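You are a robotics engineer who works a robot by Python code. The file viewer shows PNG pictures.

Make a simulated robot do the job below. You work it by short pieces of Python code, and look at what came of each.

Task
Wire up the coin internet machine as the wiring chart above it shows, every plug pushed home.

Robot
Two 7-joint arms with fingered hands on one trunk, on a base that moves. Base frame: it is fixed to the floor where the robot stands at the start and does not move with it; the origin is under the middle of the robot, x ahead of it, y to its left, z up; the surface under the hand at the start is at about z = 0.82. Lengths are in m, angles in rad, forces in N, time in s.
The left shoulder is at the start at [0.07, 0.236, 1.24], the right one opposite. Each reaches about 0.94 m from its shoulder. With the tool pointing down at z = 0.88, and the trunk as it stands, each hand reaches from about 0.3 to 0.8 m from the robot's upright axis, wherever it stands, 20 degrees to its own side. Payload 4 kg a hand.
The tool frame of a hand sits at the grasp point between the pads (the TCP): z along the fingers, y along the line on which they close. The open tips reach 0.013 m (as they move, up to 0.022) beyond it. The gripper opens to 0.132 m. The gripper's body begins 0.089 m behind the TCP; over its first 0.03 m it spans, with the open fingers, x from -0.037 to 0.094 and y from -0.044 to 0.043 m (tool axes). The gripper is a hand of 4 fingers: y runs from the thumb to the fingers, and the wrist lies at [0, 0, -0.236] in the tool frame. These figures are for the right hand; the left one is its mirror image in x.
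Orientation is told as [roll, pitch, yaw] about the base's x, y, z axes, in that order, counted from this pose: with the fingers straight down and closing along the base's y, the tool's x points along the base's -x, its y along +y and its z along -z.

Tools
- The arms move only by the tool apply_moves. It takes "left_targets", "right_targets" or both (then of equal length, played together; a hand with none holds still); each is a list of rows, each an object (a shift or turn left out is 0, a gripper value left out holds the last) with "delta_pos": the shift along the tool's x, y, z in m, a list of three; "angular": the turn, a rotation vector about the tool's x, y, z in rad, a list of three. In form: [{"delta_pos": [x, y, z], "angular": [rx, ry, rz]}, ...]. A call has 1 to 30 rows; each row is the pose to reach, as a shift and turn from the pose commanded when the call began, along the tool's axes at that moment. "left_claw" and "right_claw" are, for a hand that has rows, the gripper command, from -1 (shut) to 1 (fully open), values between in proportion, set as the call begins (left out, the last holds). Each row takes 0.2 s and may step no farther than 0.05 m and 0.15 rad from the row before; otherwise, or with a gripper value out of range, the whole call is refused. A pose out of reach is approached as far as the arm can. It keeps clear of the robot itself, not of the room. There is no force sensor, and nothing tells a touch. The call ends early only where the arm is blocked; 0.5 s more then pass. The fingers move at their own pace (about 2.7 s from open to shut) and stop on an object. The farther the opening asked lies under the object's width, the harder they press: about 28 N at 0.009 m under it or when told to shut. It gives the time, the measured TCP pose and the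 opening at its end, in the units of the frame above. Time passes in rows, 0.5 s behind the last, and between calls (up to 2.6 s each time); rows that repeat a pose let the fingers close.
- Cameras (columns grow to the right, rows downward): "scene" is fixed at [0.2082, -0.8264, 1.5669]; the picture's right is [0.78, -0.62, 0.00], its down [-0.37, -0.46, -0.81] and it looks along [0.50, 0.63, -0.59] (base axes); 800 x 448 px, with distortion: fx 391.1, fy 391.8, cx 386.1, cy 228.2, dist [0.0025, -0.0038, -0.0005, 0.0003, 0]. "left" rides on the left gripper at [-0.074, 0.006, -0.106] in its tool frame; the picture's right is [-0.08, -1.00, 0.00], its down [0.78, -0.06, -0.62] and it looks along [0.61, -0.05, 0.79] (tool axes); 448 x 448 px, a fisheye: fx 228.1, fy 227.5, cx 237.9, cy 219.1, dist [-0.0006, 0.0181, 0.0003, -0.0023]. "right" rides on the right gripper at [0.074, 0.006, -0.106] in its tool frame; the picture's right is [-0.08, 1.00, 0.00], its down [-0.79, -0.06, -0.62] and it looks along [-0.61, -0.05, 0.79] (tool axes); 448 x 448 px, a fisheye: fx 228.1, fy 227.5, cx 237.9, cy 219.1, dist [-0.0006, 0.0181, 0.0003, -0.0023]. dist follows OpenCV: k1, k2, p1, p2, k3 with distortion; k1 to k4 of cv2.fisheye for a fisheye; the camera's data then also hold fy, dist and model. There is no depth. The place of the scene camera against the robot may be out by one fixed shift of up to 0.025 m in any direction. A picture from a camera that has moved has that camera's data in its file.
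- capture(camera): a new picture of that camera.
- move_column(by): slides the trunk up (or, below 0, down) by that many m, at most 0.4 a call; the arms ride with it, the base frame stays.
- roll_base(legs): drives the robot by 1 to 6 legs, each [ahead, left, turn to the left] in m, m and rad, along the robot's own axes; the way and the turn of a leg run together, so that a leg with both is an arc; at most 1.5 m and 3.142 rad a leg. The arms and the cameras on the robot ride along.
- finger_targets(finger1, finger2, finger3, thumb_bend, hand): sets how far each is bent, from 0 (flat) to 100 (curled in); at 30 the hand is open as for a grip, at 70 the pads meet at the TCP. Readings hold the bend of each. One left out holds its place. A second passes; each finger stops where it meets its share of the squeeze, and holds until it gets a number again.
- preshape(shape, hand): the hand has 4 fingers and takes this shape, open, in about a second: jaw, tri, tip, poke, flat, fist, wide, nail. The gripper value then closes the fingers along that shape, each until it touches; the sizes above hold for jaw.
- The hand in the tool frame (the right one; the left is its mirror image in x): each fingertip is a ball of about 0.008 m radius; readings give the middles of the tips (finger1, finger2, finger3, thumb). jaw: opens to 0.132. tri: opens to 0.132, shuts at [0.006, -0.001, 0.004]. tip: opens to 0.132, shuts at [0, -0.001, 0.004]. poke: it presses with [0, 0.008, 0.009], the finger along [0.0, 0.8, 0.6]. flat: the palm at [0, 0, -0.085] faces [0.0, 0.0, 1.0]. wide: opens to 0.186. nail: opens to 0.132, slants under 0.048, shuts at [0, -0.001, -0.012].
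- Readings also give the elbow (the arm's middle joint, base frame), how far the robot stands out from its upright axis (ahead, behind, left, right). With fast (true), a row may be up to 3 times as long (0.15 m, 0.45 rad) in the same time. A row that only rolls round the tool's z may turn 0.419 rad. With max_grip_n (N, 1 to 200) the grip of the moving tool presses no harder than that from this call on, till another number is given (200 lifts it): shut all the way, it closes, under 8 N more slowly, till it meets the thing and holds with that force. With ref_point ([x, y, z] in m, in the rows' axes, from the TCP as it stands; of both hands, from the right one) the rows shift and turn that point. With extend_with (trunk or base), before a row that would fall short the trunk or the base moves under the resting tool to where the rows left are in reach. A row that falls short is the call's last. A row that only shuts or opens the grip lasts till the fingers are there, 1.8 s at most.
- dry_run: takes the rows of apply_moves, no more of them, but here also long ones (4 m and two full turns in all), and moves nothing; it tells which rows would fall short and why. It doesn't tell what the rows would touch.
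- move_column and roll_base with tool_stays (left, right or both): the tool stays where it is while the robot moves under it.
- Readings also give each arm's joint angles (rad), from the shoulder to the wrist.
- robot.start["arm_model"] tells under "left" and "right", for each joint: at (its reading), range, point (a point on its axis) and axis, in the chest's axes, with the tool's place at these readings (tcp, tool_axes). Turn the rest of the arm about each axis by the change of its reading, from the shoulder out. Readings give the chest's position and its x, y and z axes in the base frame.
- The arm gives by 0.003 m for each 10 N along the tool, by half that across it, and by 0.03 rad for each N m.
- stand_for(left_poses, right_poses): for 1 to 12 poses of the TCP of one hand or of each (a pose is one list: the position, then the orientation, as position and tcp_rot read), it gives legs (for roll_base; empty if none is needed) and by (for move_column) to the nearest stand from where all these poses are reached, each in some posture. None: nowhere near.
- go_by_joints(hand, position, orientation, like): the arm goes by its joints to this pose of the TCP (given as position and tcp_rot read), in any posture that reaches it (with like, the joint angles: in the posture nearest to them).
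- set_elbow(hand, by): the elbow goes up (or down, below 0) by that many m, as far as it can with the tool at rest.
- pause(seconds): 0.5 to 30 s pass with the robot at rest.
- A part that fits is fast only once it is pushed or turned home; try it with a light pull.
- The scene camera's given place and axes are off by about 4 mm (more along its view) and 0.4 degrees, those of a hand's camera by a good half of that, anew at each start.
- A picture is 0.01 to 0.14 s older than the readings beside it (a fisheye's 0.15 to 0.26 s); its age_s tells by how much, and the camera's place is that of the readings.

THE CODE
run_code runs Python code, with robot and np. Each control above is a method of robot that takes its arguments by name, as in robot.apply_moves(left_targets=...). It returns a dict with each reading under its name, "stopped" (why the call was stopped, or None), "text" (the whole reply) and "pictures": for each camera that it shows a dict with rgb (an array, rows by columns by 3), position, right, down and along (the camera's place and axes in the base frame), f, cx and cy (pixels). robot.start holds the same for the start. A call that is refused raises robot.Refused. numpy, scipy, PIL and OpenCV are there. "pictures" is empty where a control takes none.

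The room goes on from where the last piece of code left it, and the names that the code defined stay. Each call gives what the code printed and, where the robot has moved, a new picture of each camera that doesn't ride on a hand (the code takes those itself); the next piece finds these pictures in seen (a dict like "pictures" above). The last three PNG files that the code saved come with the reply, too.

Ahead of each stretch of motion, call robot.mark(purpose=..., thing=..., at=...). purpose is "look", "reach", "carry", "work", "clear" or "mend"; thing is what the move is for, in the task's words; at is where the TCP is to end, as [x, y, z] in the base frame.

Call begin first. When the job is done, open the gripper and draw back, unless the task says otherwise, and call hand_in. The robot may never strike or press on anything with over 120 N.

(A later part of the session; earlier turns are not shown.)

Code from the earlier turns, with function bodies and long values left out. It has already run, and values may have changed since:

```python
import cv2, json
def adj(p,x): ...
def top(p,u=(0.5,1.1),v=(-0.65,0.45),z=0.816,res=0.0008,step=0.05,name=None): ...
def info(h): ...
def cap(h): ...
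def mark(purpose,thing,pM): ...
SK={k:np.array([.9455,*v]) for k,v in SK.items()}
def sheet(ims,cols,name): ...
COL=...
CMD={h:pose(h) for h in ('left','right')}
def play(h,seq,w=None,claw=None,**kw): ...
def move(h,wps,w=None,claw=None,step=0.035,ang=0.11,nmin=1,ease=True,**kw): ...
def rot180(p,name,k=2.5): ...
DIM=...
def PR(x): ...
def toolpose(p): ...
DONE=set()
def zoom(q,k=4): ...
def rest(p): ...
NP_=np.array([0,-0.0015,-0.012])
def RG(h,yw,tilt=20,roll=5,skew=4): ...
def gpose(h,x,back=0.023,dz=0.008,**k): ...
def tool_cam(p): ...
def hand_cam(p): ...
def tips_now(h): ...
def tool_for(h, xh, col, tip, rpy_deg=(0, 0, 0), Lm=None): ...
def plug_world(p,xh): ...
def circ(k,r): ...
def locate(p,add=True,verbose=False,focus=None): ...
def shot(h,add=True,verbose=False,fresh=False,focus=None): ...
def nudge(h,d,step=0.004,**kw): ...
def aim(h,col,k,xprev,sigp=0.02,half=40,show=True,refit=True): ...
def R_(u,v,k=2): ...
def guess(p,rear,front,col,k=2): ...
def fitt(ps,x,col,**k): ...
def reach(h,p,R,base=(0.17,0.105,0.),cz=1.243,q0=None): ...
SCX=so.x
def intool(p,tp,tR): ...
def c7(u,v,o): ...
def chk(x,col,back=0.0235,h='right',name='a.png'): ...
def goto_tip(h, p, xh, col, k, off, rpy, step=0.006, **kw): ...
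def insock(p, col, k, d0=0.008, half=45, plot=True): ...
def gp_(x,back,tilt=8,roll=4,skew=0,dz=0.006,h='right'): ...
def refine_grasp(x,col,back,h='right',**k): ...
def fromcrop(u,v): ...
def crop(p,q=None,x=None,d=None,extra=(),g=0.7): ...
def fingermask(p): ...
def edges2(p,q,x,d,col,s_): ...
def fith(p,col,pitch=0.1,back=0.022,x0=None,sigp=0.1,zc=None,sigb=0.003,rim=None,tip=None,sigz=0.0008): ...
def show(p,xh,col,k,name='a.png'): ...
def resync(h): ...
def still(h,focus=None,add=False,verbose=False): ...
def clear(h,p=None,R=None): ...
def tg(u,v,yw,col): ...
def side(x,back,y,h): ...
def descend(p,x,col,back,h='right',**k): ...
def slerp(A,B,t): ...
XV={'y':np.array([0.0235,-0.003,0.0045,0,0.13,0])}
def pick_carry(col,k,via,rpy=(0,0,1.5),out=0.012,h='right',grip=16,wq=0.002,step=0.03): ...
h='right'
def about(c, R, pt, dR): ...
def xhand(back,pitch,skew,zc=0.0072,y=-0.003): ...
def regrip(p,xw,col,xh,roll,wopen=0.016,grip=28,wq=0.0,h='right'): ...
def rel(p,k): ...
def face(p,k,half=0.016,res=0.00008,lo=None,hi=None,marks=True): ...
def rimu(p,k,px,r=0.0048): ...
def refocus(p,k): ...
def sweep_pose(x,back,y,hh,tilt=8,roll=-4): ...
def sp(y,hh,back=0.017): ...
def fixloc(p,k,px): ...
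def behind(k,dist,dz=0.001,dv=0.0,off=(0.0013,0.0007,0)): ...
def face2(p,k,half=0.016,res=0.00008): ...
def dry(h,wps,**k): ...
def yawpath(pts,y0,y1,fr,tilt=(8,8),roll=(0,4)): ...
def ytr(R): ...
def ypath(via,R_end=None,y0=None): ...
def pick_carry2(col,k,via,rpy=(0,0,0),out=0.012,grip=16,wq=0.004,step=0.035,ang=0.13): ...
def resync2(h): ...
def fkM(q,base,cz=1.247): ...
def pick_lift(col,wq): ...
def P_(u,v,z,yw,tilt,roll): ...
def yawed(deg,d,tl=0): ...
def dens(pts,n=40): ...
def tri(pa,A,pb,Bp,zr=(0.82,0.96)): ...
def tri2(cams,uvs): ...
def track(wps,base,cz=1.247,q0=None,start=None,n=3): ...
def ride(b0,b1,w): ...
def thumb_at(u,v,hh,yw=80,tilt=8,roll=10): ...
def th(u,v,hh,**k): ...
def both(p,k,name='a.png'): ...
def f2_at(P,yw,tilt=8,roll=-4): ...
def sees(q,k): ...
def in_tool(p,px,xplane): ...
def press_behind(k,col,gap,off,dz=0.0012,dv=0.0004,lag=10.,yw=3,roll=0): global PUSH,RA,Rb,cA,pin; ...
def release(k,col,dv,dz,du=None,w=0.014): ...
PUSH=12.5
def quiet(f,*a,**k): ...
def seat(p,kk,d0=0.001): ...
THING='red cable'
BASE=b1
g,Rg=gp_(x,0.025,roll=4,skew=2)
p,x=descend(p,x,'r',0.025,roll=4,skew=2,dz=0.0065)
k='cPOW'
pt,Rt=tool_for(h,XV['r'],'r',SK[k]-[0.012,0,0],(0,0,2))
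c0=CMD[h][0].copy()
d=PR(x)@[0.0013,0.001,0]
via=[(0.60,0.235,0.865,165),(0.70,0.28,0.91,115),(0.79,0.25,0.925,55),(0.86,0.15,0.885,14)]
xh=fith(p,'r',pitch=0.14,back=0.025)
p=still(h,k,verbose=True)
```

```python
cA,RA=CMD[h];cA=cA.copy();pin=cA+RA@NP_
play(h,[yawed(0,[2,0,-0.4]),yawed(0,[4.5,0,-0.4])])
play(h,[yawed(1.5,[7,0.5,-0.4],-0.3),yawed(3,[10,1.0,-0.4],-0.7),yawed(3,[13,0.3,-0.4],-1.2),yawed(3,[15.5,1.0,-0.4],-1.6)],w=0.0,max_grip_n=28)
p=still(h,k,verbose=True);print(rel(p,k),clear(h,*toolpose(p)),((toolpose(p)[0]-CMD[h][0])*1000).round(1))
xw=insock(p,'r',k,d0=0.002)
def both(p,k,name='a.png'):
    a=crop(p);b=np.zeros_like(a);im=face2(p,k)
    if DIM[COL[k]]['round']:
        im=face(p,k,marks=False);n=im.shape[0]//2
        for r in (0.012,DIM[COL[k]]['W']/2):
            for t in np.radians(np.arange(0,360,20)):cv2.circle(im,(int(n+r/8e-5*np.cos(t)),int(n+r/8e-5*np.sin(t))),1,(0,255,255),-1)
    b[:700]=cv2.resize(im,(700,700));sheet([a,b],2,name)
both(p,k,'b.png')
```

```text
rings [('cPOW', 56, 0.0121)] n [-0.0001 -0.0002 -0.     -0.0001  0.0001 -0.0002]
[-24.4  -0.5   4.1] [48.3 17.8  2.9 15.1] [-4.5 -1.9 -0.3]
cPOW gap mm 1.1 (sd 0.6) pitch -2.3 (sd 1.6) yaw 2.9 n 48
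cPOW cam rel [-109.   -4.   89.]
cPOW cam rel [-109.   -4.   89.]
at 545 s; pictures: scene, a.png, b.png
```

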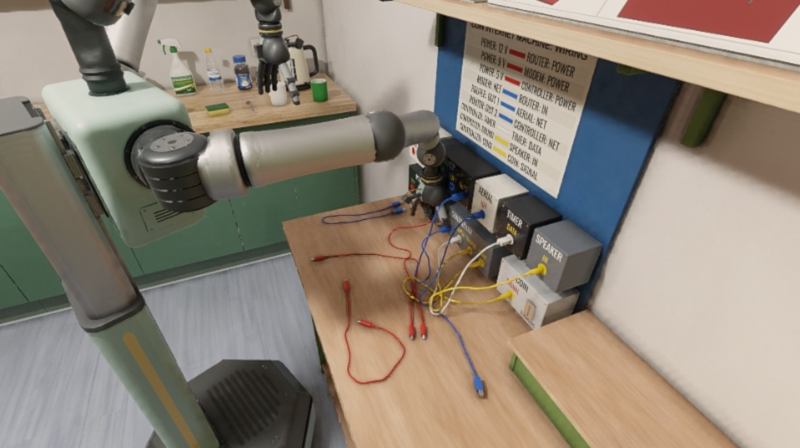

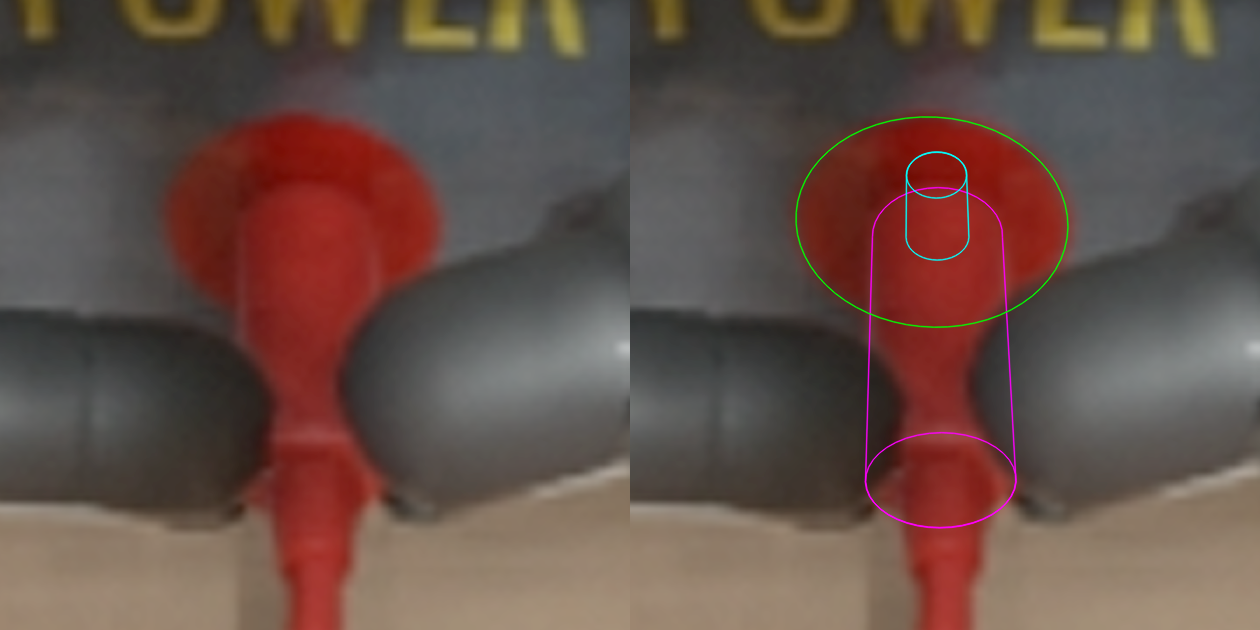

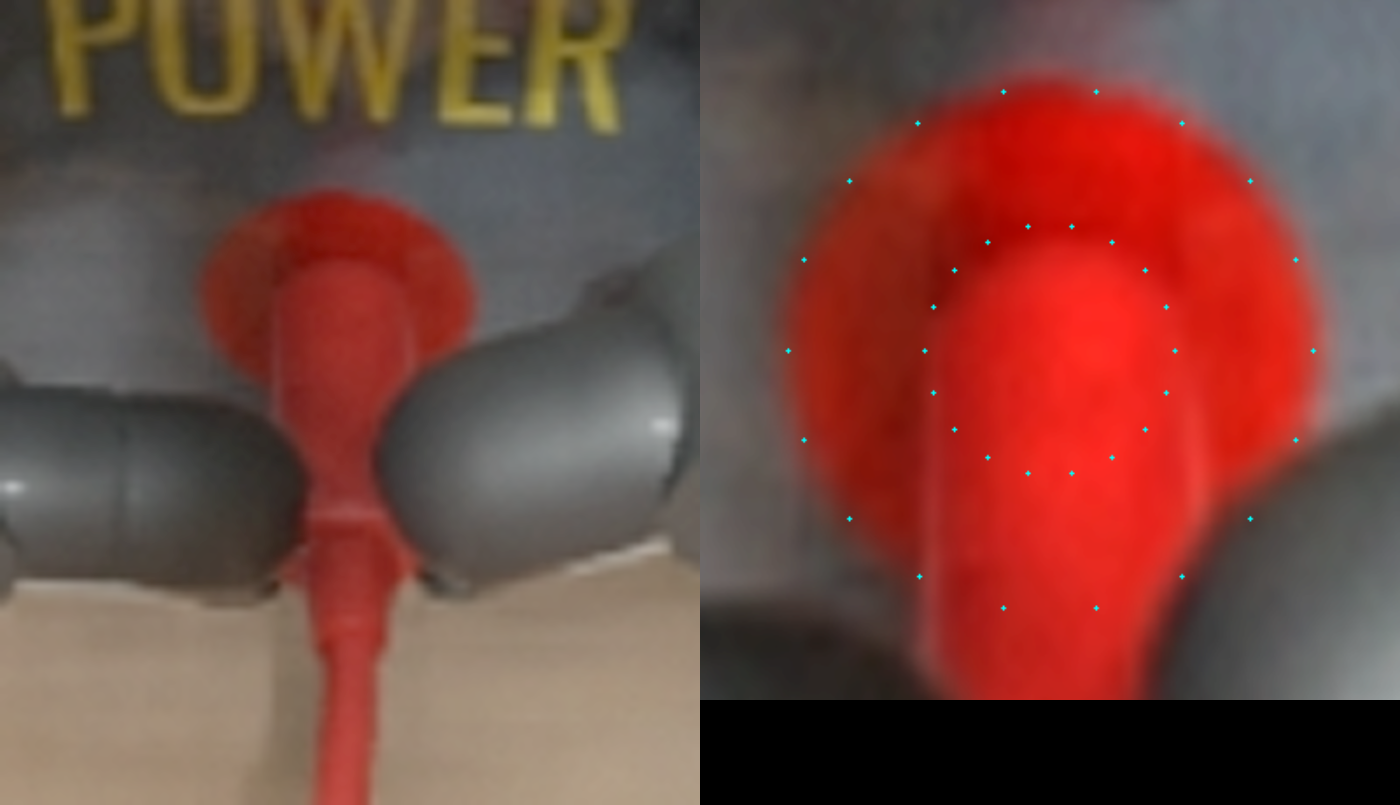

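```python
play(h,[yawed(2,[16,2.3,0.6],-1.6),yawed(2,[18,2.8,0.9],-2)])
p=still(h,k,verbose=True);print(rel(p,k),clear(h,*toolpose(p)),((toolpose(p)[0]-CMD[h][0])*1000).round(1))
xw=insock(p,'r',k,d0=0.001,plot=False);both(p,k,'b.png')
```

```text
rings [('cPOW', 54, 0.0119)] n [-0.0008 -0.0002 -0.0009 -0.      0.0012 -0.0003]
[-23.4   0.6   3.7] [46.  16.6  0.6 14.3] [-6.  -2.5 -2. ]
cPOW gap mm 1.0 (sd 0.7) pitch -0.3 (sd 2.0) yaw 0.2 n 51
cPOW cam rel [-108.   -2.   89.]
cPOW cam rel [-108.   -2.   89.]
at 546 s; pictures: scene, b.png
```

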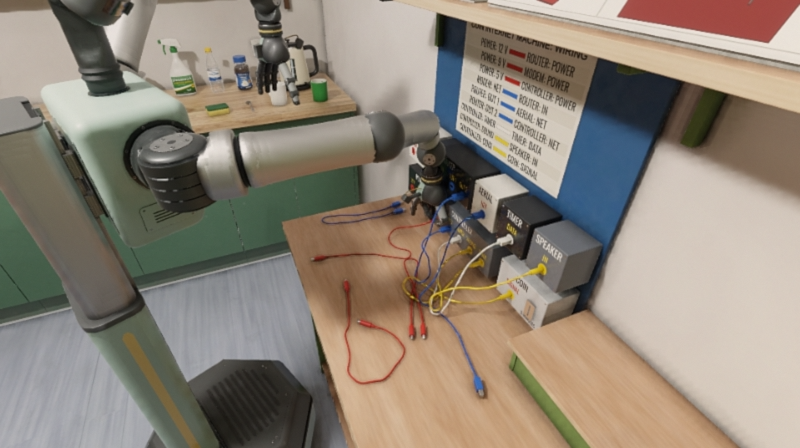

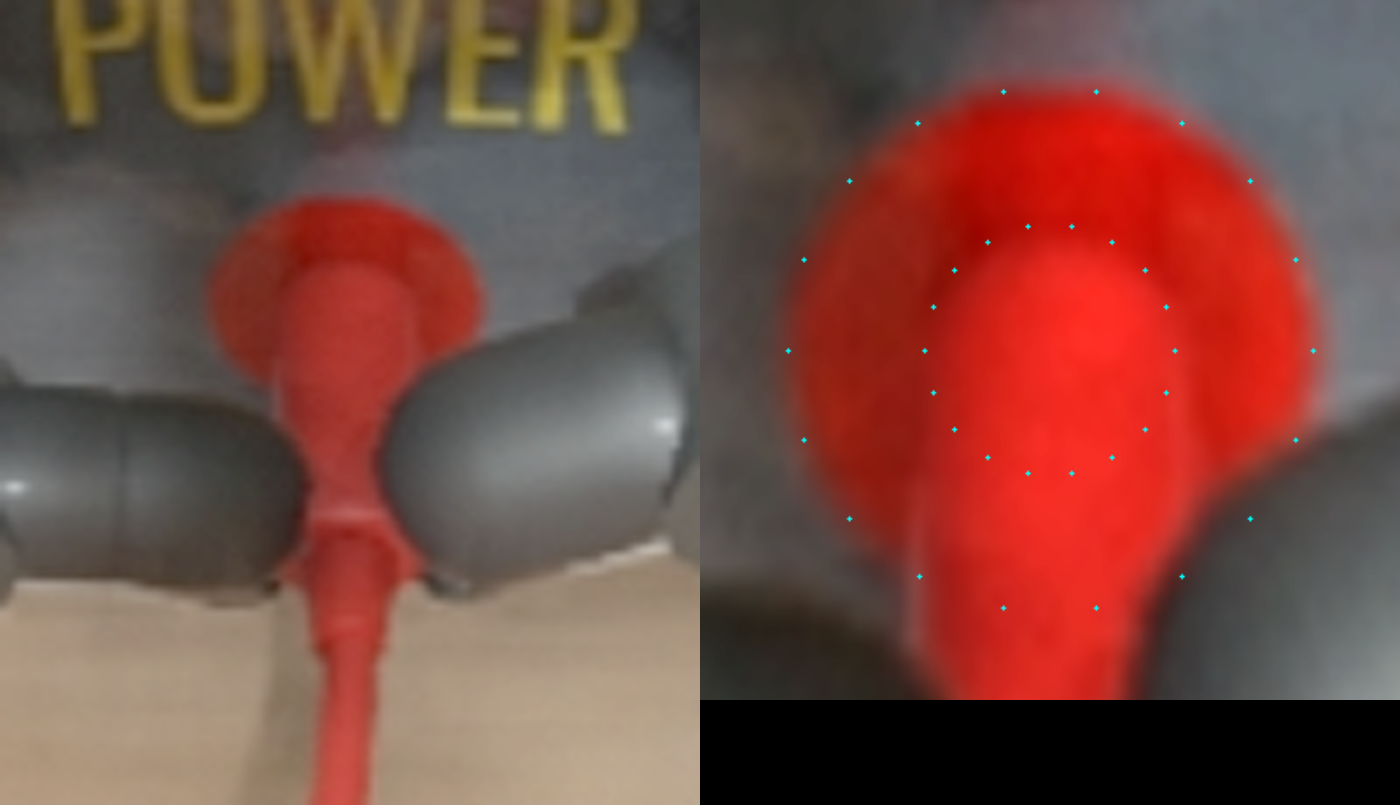

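```python
play(h,[yawed(2,[11.5,1.6,0],-0.3)]);play(h,[CMD[h]],w=0.0145)
p=press_behind(k,'r',0.001,(0.5,-0.8,0),dz=0.0003,dv=0.0002,lag=9.5,yw=3,roll=-1)
```

```text
rings [('9V', 40, 0.0122), ('cPOW', 60, 0.0121)] n [ 0.      0.0005  0.0004 -0.     -0.0003  0.0013]
[-34.1   0.7   0.6] [54.  26.1  7.6 25.9] [-9.8 -0.   0.2]
cPOW gap mm 1.7 (sd 0.5) pitch -3.8 (sd 2.8) yaw -1.9 n 58
cPOW cam rel [-119.    5.   85.]
cPOW cam rel [-119.    5.   85.]
at 552 s; pictures: scene, a.png
```

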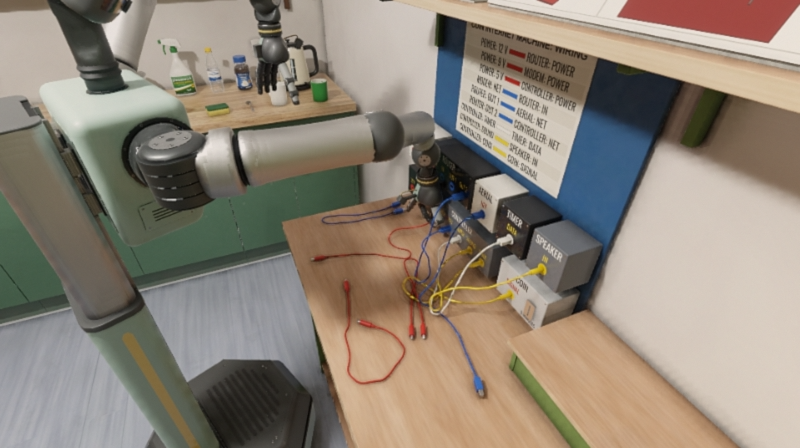

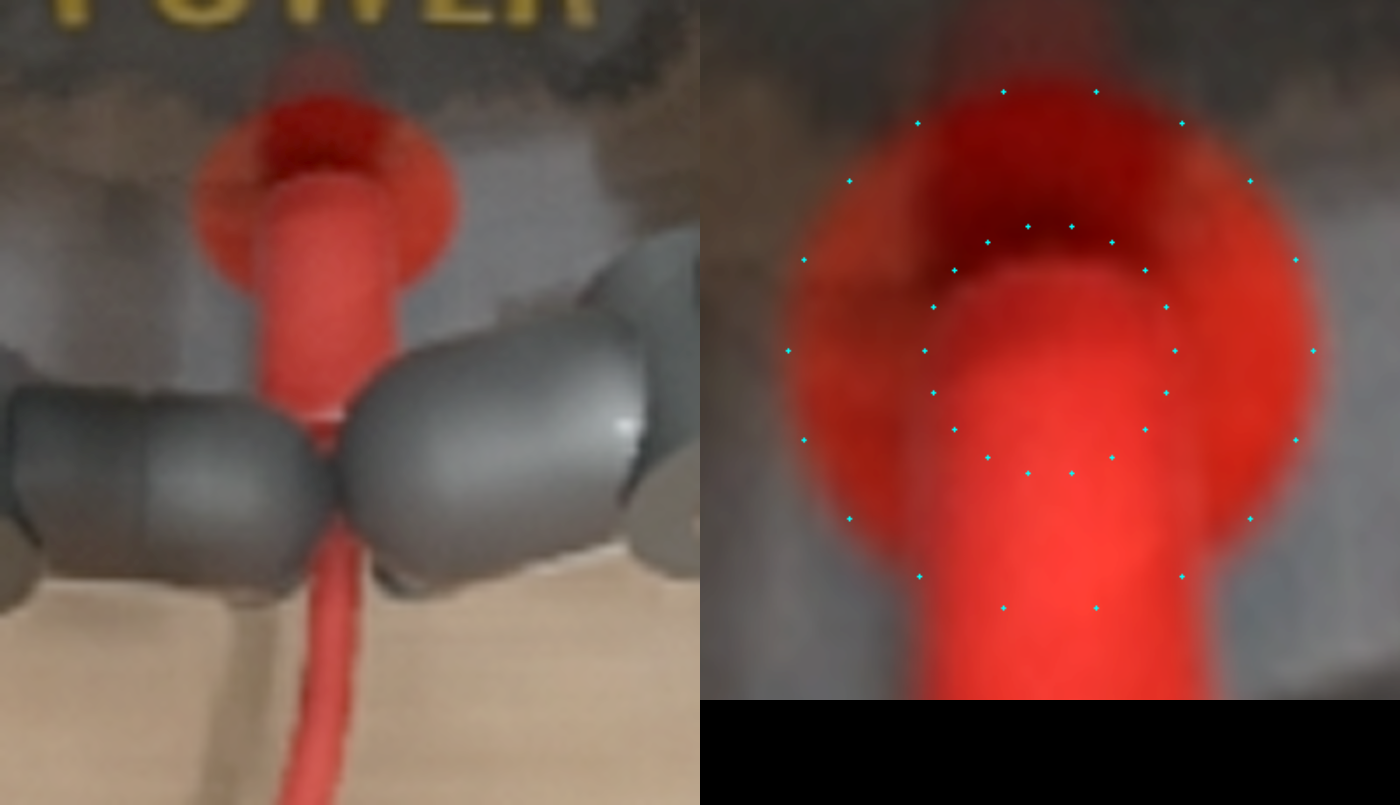

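```python
play(h,[yawed(0,[PUSH-5,-0.6,2.0],-1),yawed(0,[PUSH-3,-0.8,3.4],-1.4),yawed(0,[PUSH-0.5,-1.0,3.6],-2)])
p=still(h,k,verbose=True);print(rel(p,k),((toolpose(p)[0]-CMD[h][0])*1000).round(1));insock(p,'r',k,d0=0.001,plot=False);both(p,k,'b.png')
p=release(k,'r',-0.2,2.9,du=PUSH-8.5,w=0.0135)
```

```text
rings [('cPOW', 60, 0.0121)] n [ 0.     -0.0001  0.0001 -0.0001 -0.0001 -0.0001]
[-34.3   0.6   2.6] [-9.5  0.5 -1.3]
cPOW gap mm 1.9 (sd 0.6) pitch -3.0 (sd 2.9) yaw -2.0 n 53
cPOW cam rel [-119.    5.   88.]
cPOW cam rel [-119.    5.   88.]
rings [('cPOW', 57, 0.0121)] n [ 0.0002 -0.0005  0.0004 -0.0005 -0.0006 -0.0004]
[-31.6   0.6   3. ] [ 1.3 -0.2 -0.2]
cPOW gap mm 1.1 (sd 0.5) pitch -1.3 (sd 0.9) yaw 0.2 n 90
cPOW cam rel [-120.    4.   84.]
cPOW cam rel [-120.    4.   84.]
at 557 s; pictures: scene, b.png, a.png
```

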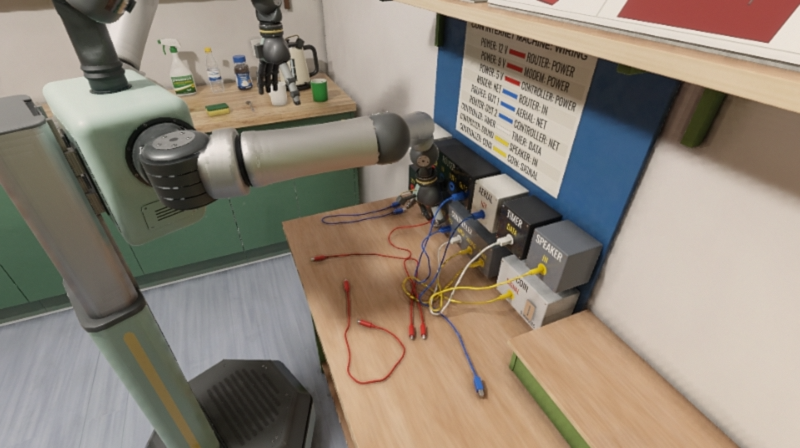

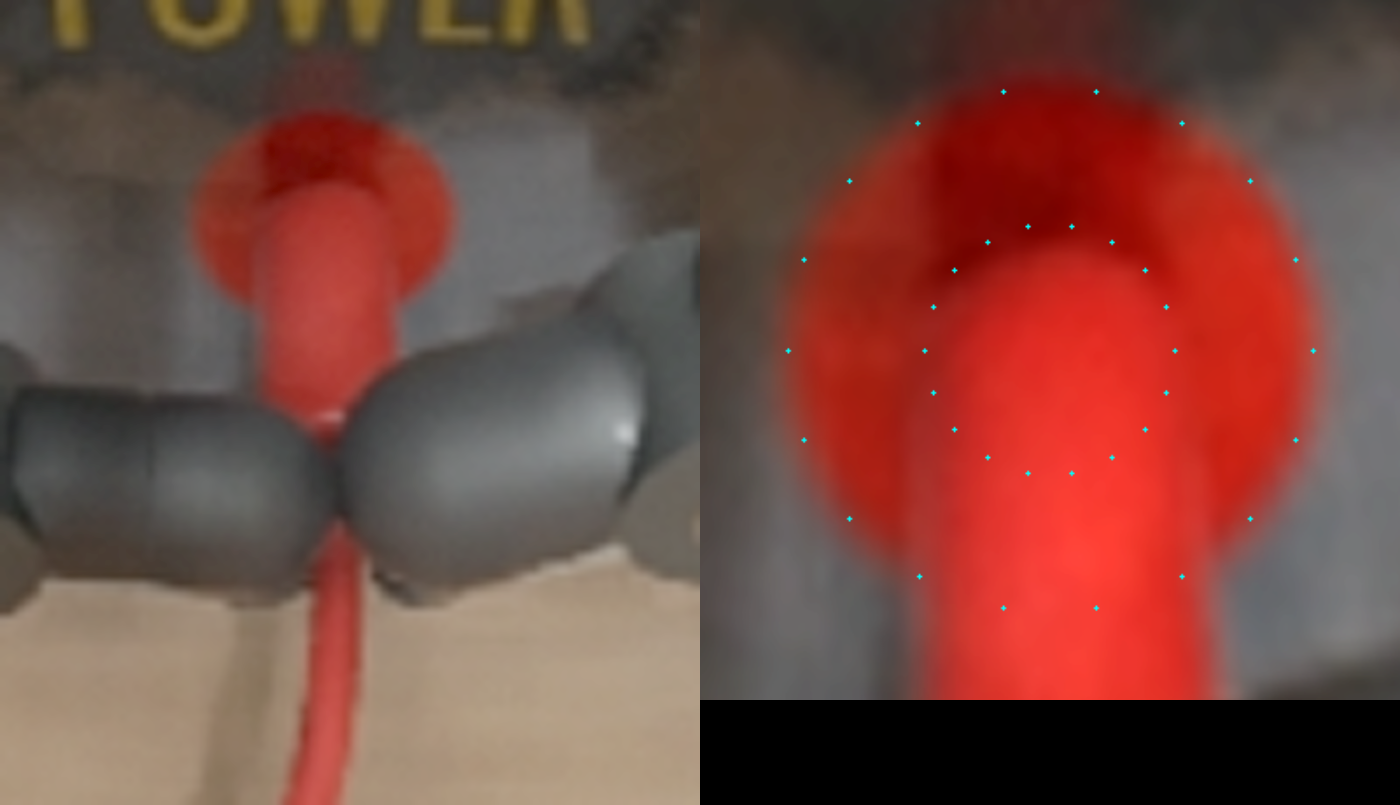

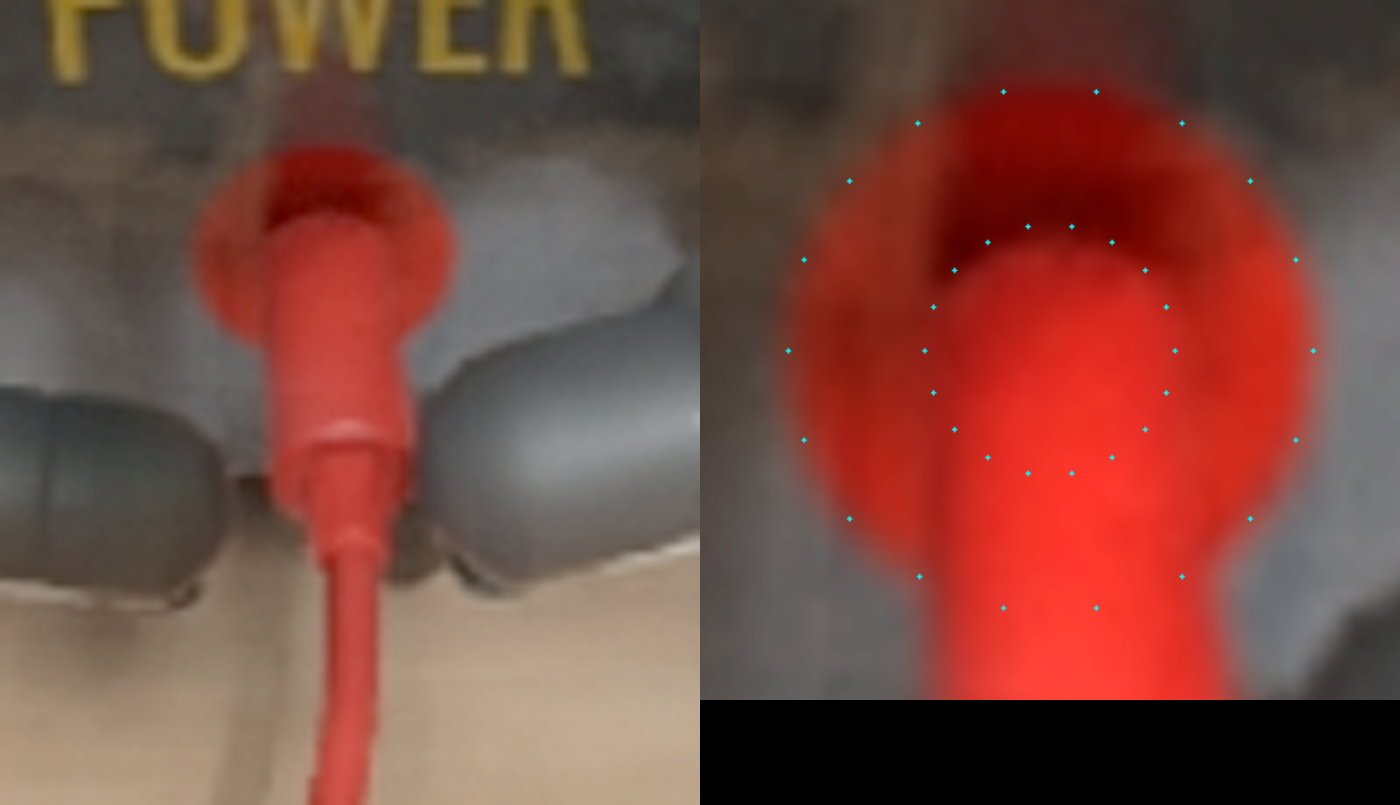

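```python
DONE.add('cPOW')
ps=cap('scene');sc=adj(ps,SCX);top(sc,u=(0.48,0.98),v=(-0.4,0.42),name='t.png')
c0=CMD[h][0].copy()
x=tg(0.535,0.148,172,'r');g,Rg=gp_(x,0.025,roll=4,skew=2)
mark('reach',THING,g)
wps=[(c0+[-0.012,0,0.006],None),P_(0.86,0.145,0.895,12,9,2),P_(0.74,0.19,0.92,75,8,4),P_(0.62,0.16,0.885,150,8,4),(g+[0,0,0.03],Rg)]
move(h,wps[:1],step=0.012,ease=False);move(h,wps[1:],step=0.035,ang=0.14,w=0.0215);info(h)
p=still(h,verbose=True);rot180(p,'a.png',2)
```

```text
right t 563.5 M [0.5587 0.1424 0.8439] rpy [ 0.066  -0.139   3.0312] w 0.0201 bend [1.0, 69.0, 1.0, 53.0] q [ 1.8   0.54 -2.18  2.19 -1.05  0.04 -1.1 ] elb [ 0.6739 -0.0812  1.2964]
rings [] n [0. 0. 0. 0. 0. 0.]
at 564 s; pictures: scene, t.png, a.png
```

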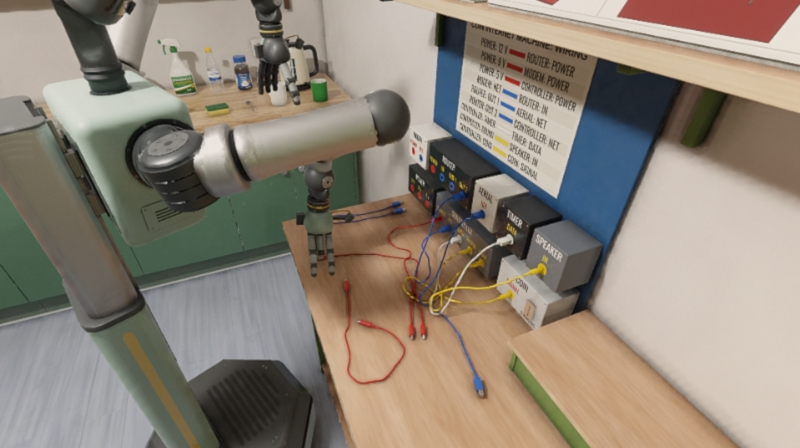

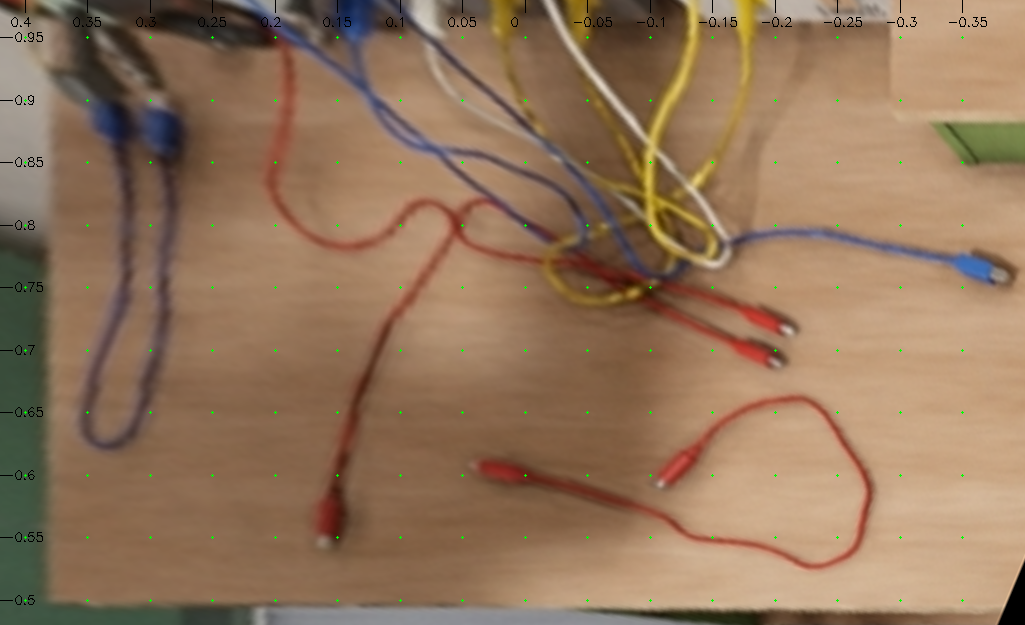

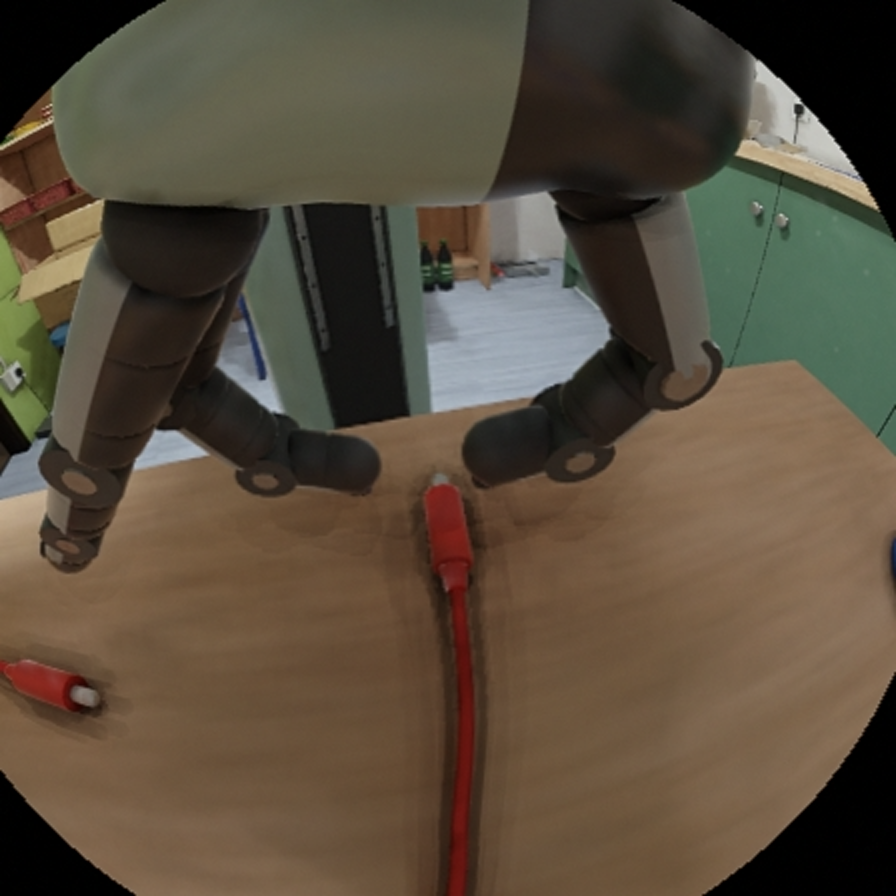

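```python
x=fitt([p],guess(p,(454,562),(442,492),'r'),'r');print(np.degrees(x[5]))
p,x=descend(p,x,'r',0.0245,roll=4,skew=3,dz=0.0068)
k='5V'
XV['r']=np.r_[0.0238,-0.0032,0.0049,0,np.radians([7.5,-2])]
pt,Rt=tool_for(h,XV['r'],'r',SK[k]-[0.012,0,0],(0,0,3));print(pt,ytr(Rt))
via=[(0.61,0.19,0.865,160),(0.70,0.24,0.905,110),(0.79,0.245,0.91,50),(0.86,0.222,0.88,14)]
dry(h,[(CMD[h][0]+[0,0,0.016],None)]+ypath(via,Rt)+[(pt,Rt),(pt+[0.032,0,0],Rt)]);print(reach(h,pt+[0.03,0,0],Rt,base=BASE,cz=1.247))
```

```text
fit [ 0.5507  0.1503  0.8264 -0.      0.0015  3.0479] sd [0.0003 0.0001 0.0003 0.0001 0.0049 0.0057] n [110] {}
174.63419249628384
fit [ 0.5507  0.1503  0.8264 -0.      0.0015  3.0481] sd [0.0003 0.0001 0.0003 0.0001 0.0049 0.0057] n [110] {}
tool-cmd mm [ 0.5  0.1 -0.7]
fit [0.5509 0.1514 0.8262 0.     0.0024 3.0442] sd [0.0003 0.0001 0.0002 0.0001 0.0048 0.0053] n [110] {}
tool-cmd mm [1.2 2.5 1.8] tips h [0.0108, 0.0096, 0.0183, 0.0096] pinch-plug (plug axes) mm [-0.4 -1.4  2.8]
[0.8988 0.2173 0.8646] [ 4.9829  7.4955 -0.261 ]
35 every row is in reach
right fingertips at the last pose, as now bent (base frame): [[0.95, 0.062, 0.872], [0.957, -0.023, 0.875], [0.995, 0.055, 0.879], [0.95, -0.06, 0.878]]
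(array([ 1.53,  0.16, -1.9 ,  0.56, -1.26,  0.17,  0.74]), np.float64(0.0), np.float64(0.21), array([0.66, 0.06, 1.22]))
at 566 s; pictures: scene, a.png
```

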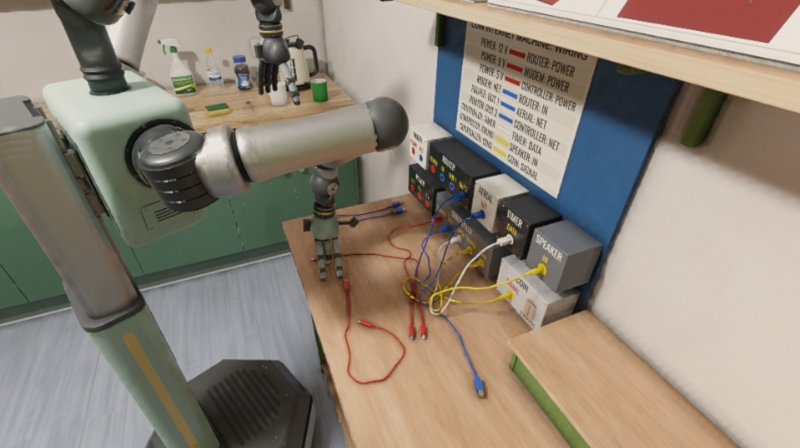

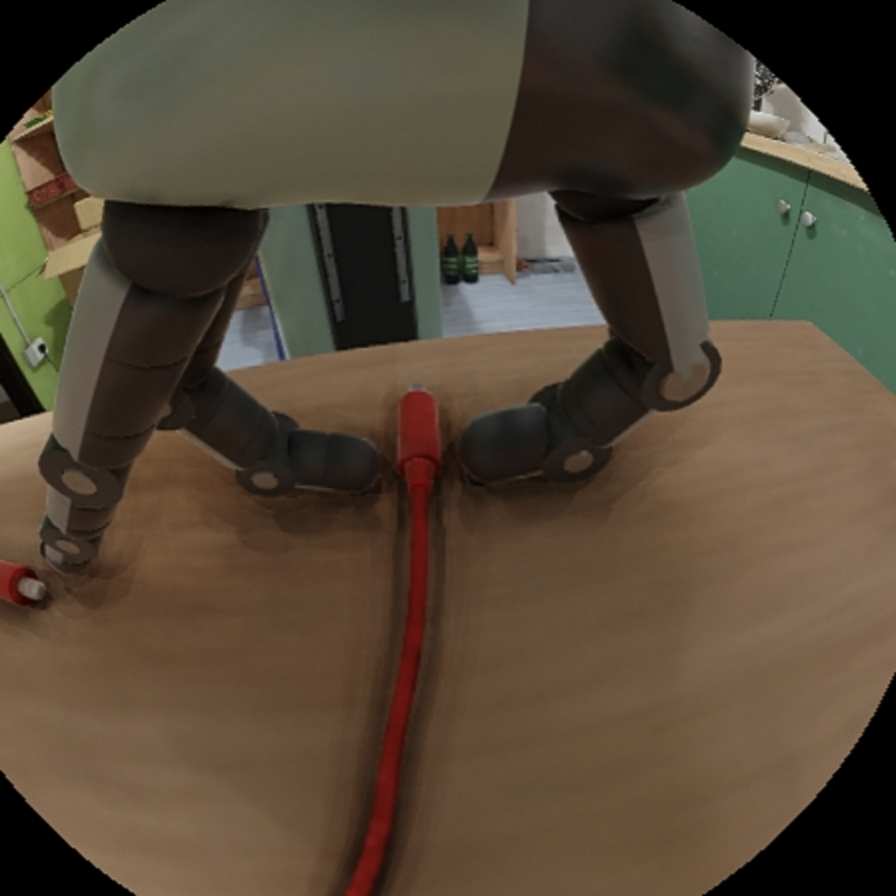

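```python
p=pick_carry2('r',k,via,rpy=(0,0,3),wq=0.002,step=0.03,ang=0.13)
xh=fith(p,'r',pitch=0.13,back=0.024);e=show(p,xh,'r',k);print(clear(h,*toolpose(p)))
```

```text
shut 0.0083
lifted 0.0067
right t 575.2 M [0.8982 0.2156 0.8657] rpy [-0.006  -0.135   0.0862] w 0.0039 bend [27.0, 74.0, 27.0, 90.0] q [ 1.58  0.32 -1.88  0.96 -1.24  0.07  0.96] elb [0.6711 0.0049 1.2447]
rings [('5V', 59, 0.0121)] n [ 0.0004  0.0003  0.0004  0.0001 -0.0008  0.0005]
in hand [ 0.024  -0.0036  0.005 ] deg [ 0.   6.9 -2.5] sd deg [0.  1.2 0.7] back 0.0241 z at pinch 0.0079 (0.0075) n 49
tip-socket mm [-10.9  -1.5   1.9] plug deg [ 0.  -1.   2.5] tool-cmd mm [ 1.9 -0.5  1.5]
[63.5 37.6 18.4 35.1]
at 576 s; pictures: scene, b.png, a.png
```

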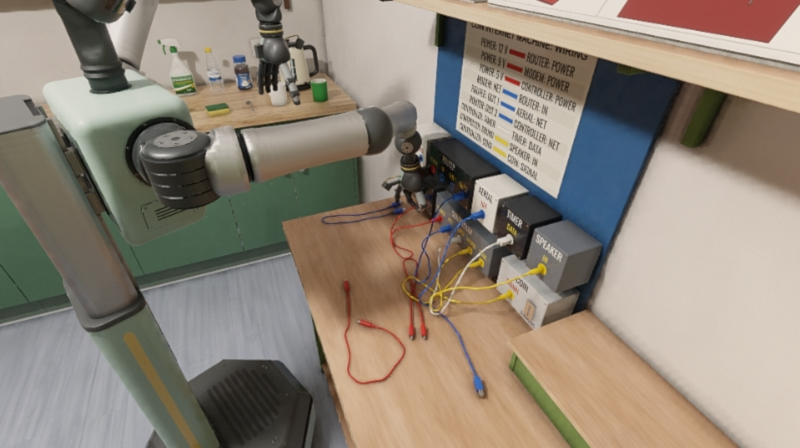

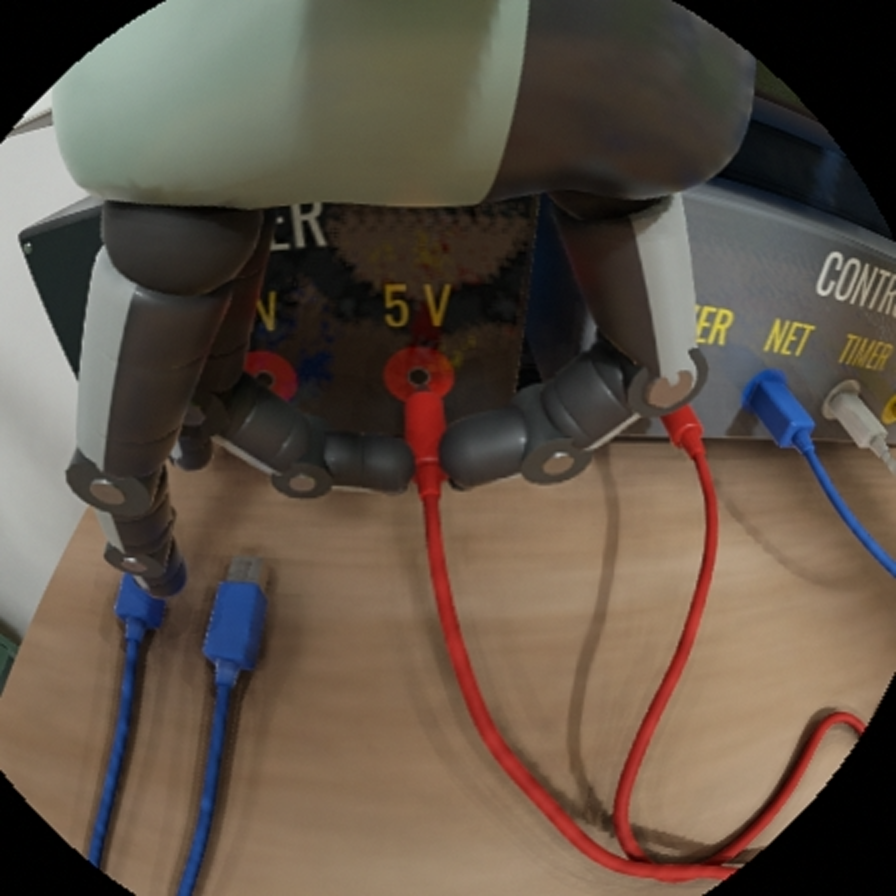

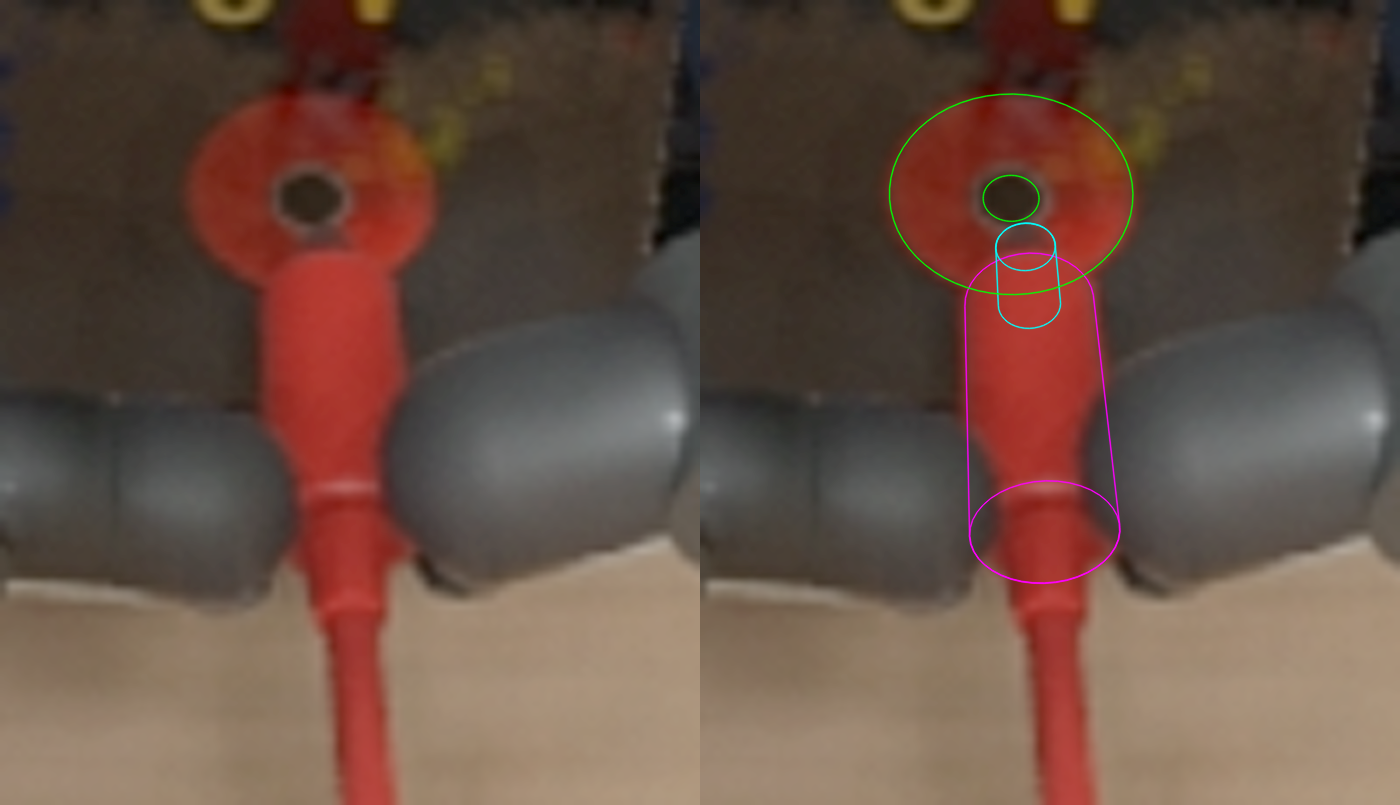

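```python
mark('work',THING,SK[k]-[0.024,0,0.008])
goto_tip(h,p,xh,'r',k,[-0.0022,-0.0003,0.0002],(0,0,2.5))
p=still(h,k,verbose=True);e=show(p,xh,'r',k);print(clear(h,*toolpose(p)))
```

```text
rings [('5V', 59, 0.0121)] n [ 0.0001  0.0001  0.0001  0.0001 -0.0002  0.0002]
tip-socket mm [-3.   0.2 -0.7] plug deg [-0.1  0.2  2.4] tool-cmd mm [1.1 0.1 0.7]
[55.8 29.6 10.5 27.2]
at 578 s; pictures: scene, a.png
```

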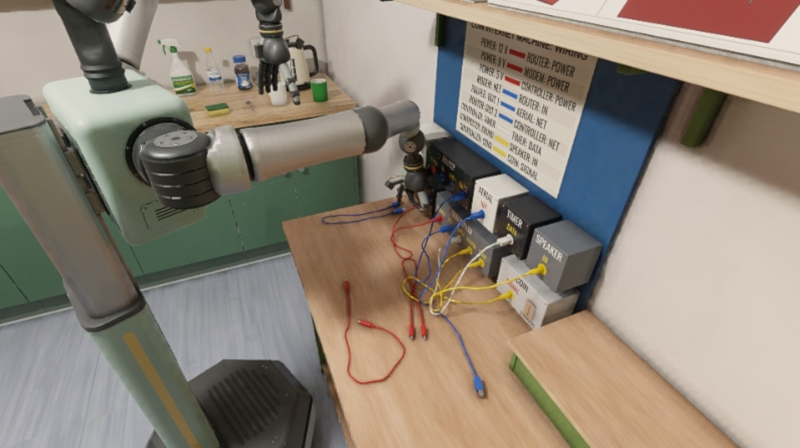

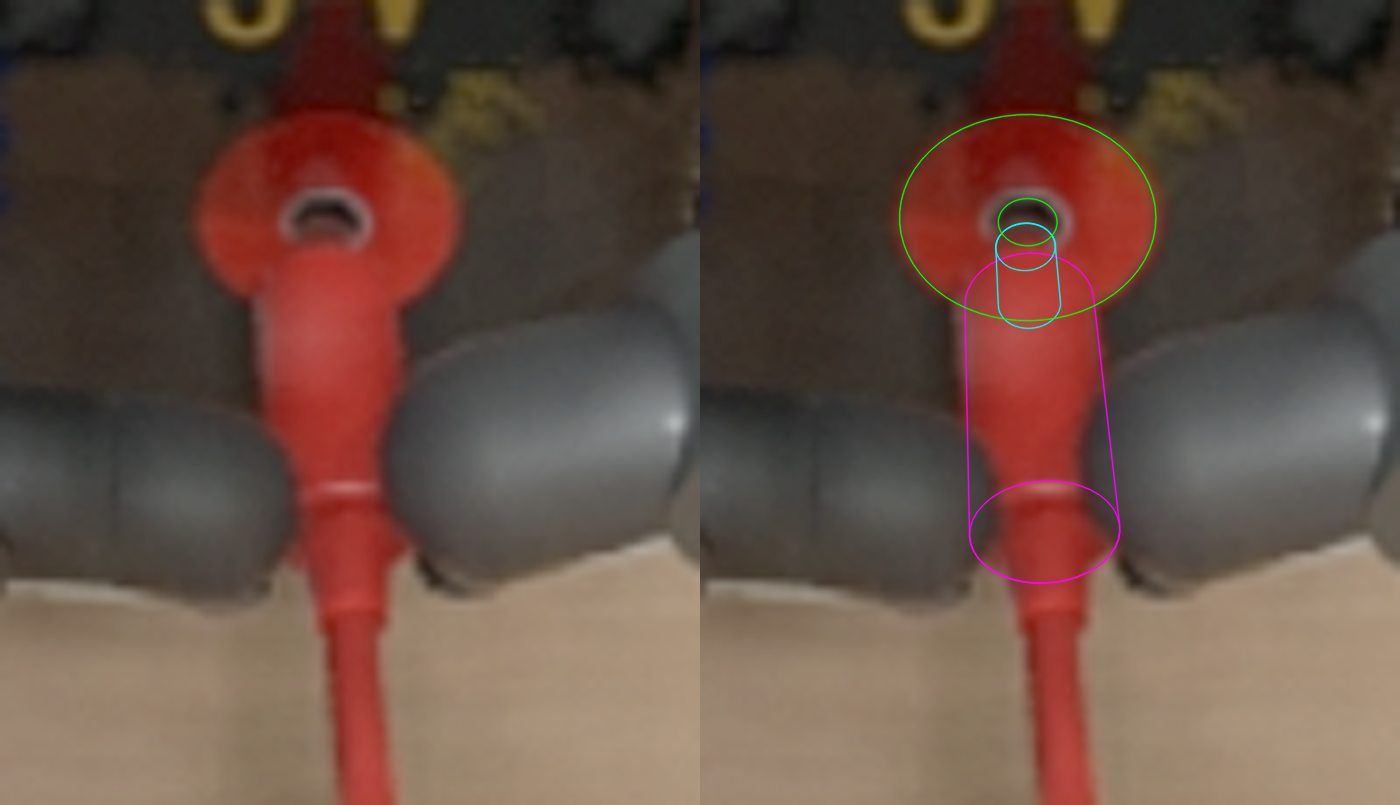

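```python
def push_round(k,du0,dv0,dz0,dvE=1.3,dzE=1.4,yw=3,lag=7.):
    global cA,RA,pin,PUSH
    cA,RA=CMD[h];cA=cA.copy();pin=cA+RA@NP_
    T=du0+7.6;PUSH=T+lag
    play(h,[yawed(0,[max(du0-1.2,0.5),dv0,dz0]),yawed(0,[du0+1,dv0,dz0]),yawed(0,[du0+3,dv0,dz0])])
    play(h,[yawed(yw/2,[du0+5.5,dv0+0.5,dz0+0.2],-0.3),yawed(yw,[T+0.5,dv0+dvE,dz0+0.5*dzE],-0.7),yawed(yw,[T+3.5,dv0+dvE-0.6,dz0+0.8*dzE],-1.2),yawed(yw,[T+5.5,dv0+dvE+0.4,dz0+dzE],-1.6),yawed(yw,[PUSH,dv0+dvE,dz0+dzE],-2)],w=0.0,max_grip_n=28)
    p=still(h,k,verbose=True);print(rel(p,k),clear(h,*toolpose(p)),((toolpose(p)[0]-CMD[h][0])*1000).round(1))
    insock(p,'r',k,d0=0.001,plot=False);both(p,k);return p
p=push_round(k,3.0,-0.1,0.7)
```

```text
rings [('5V', 52, 0.012)] n [ 0.0001  0.0002 -0.      0.0002 -0.      0.0002]
[-24.    1.9   4. ] [47.7 17.   2.7 14.4] [-3.9  1.  -0.8]
5V gap mm 0.5 (sd 0.9) pitch 0.6 (sd 2.4) yaw -1.7 n 40
5V cam rel [-108.   -3.   89.]
5V cam rel [-108.   -3.   89.]
at 581 s; pictures: scene, a.png
```

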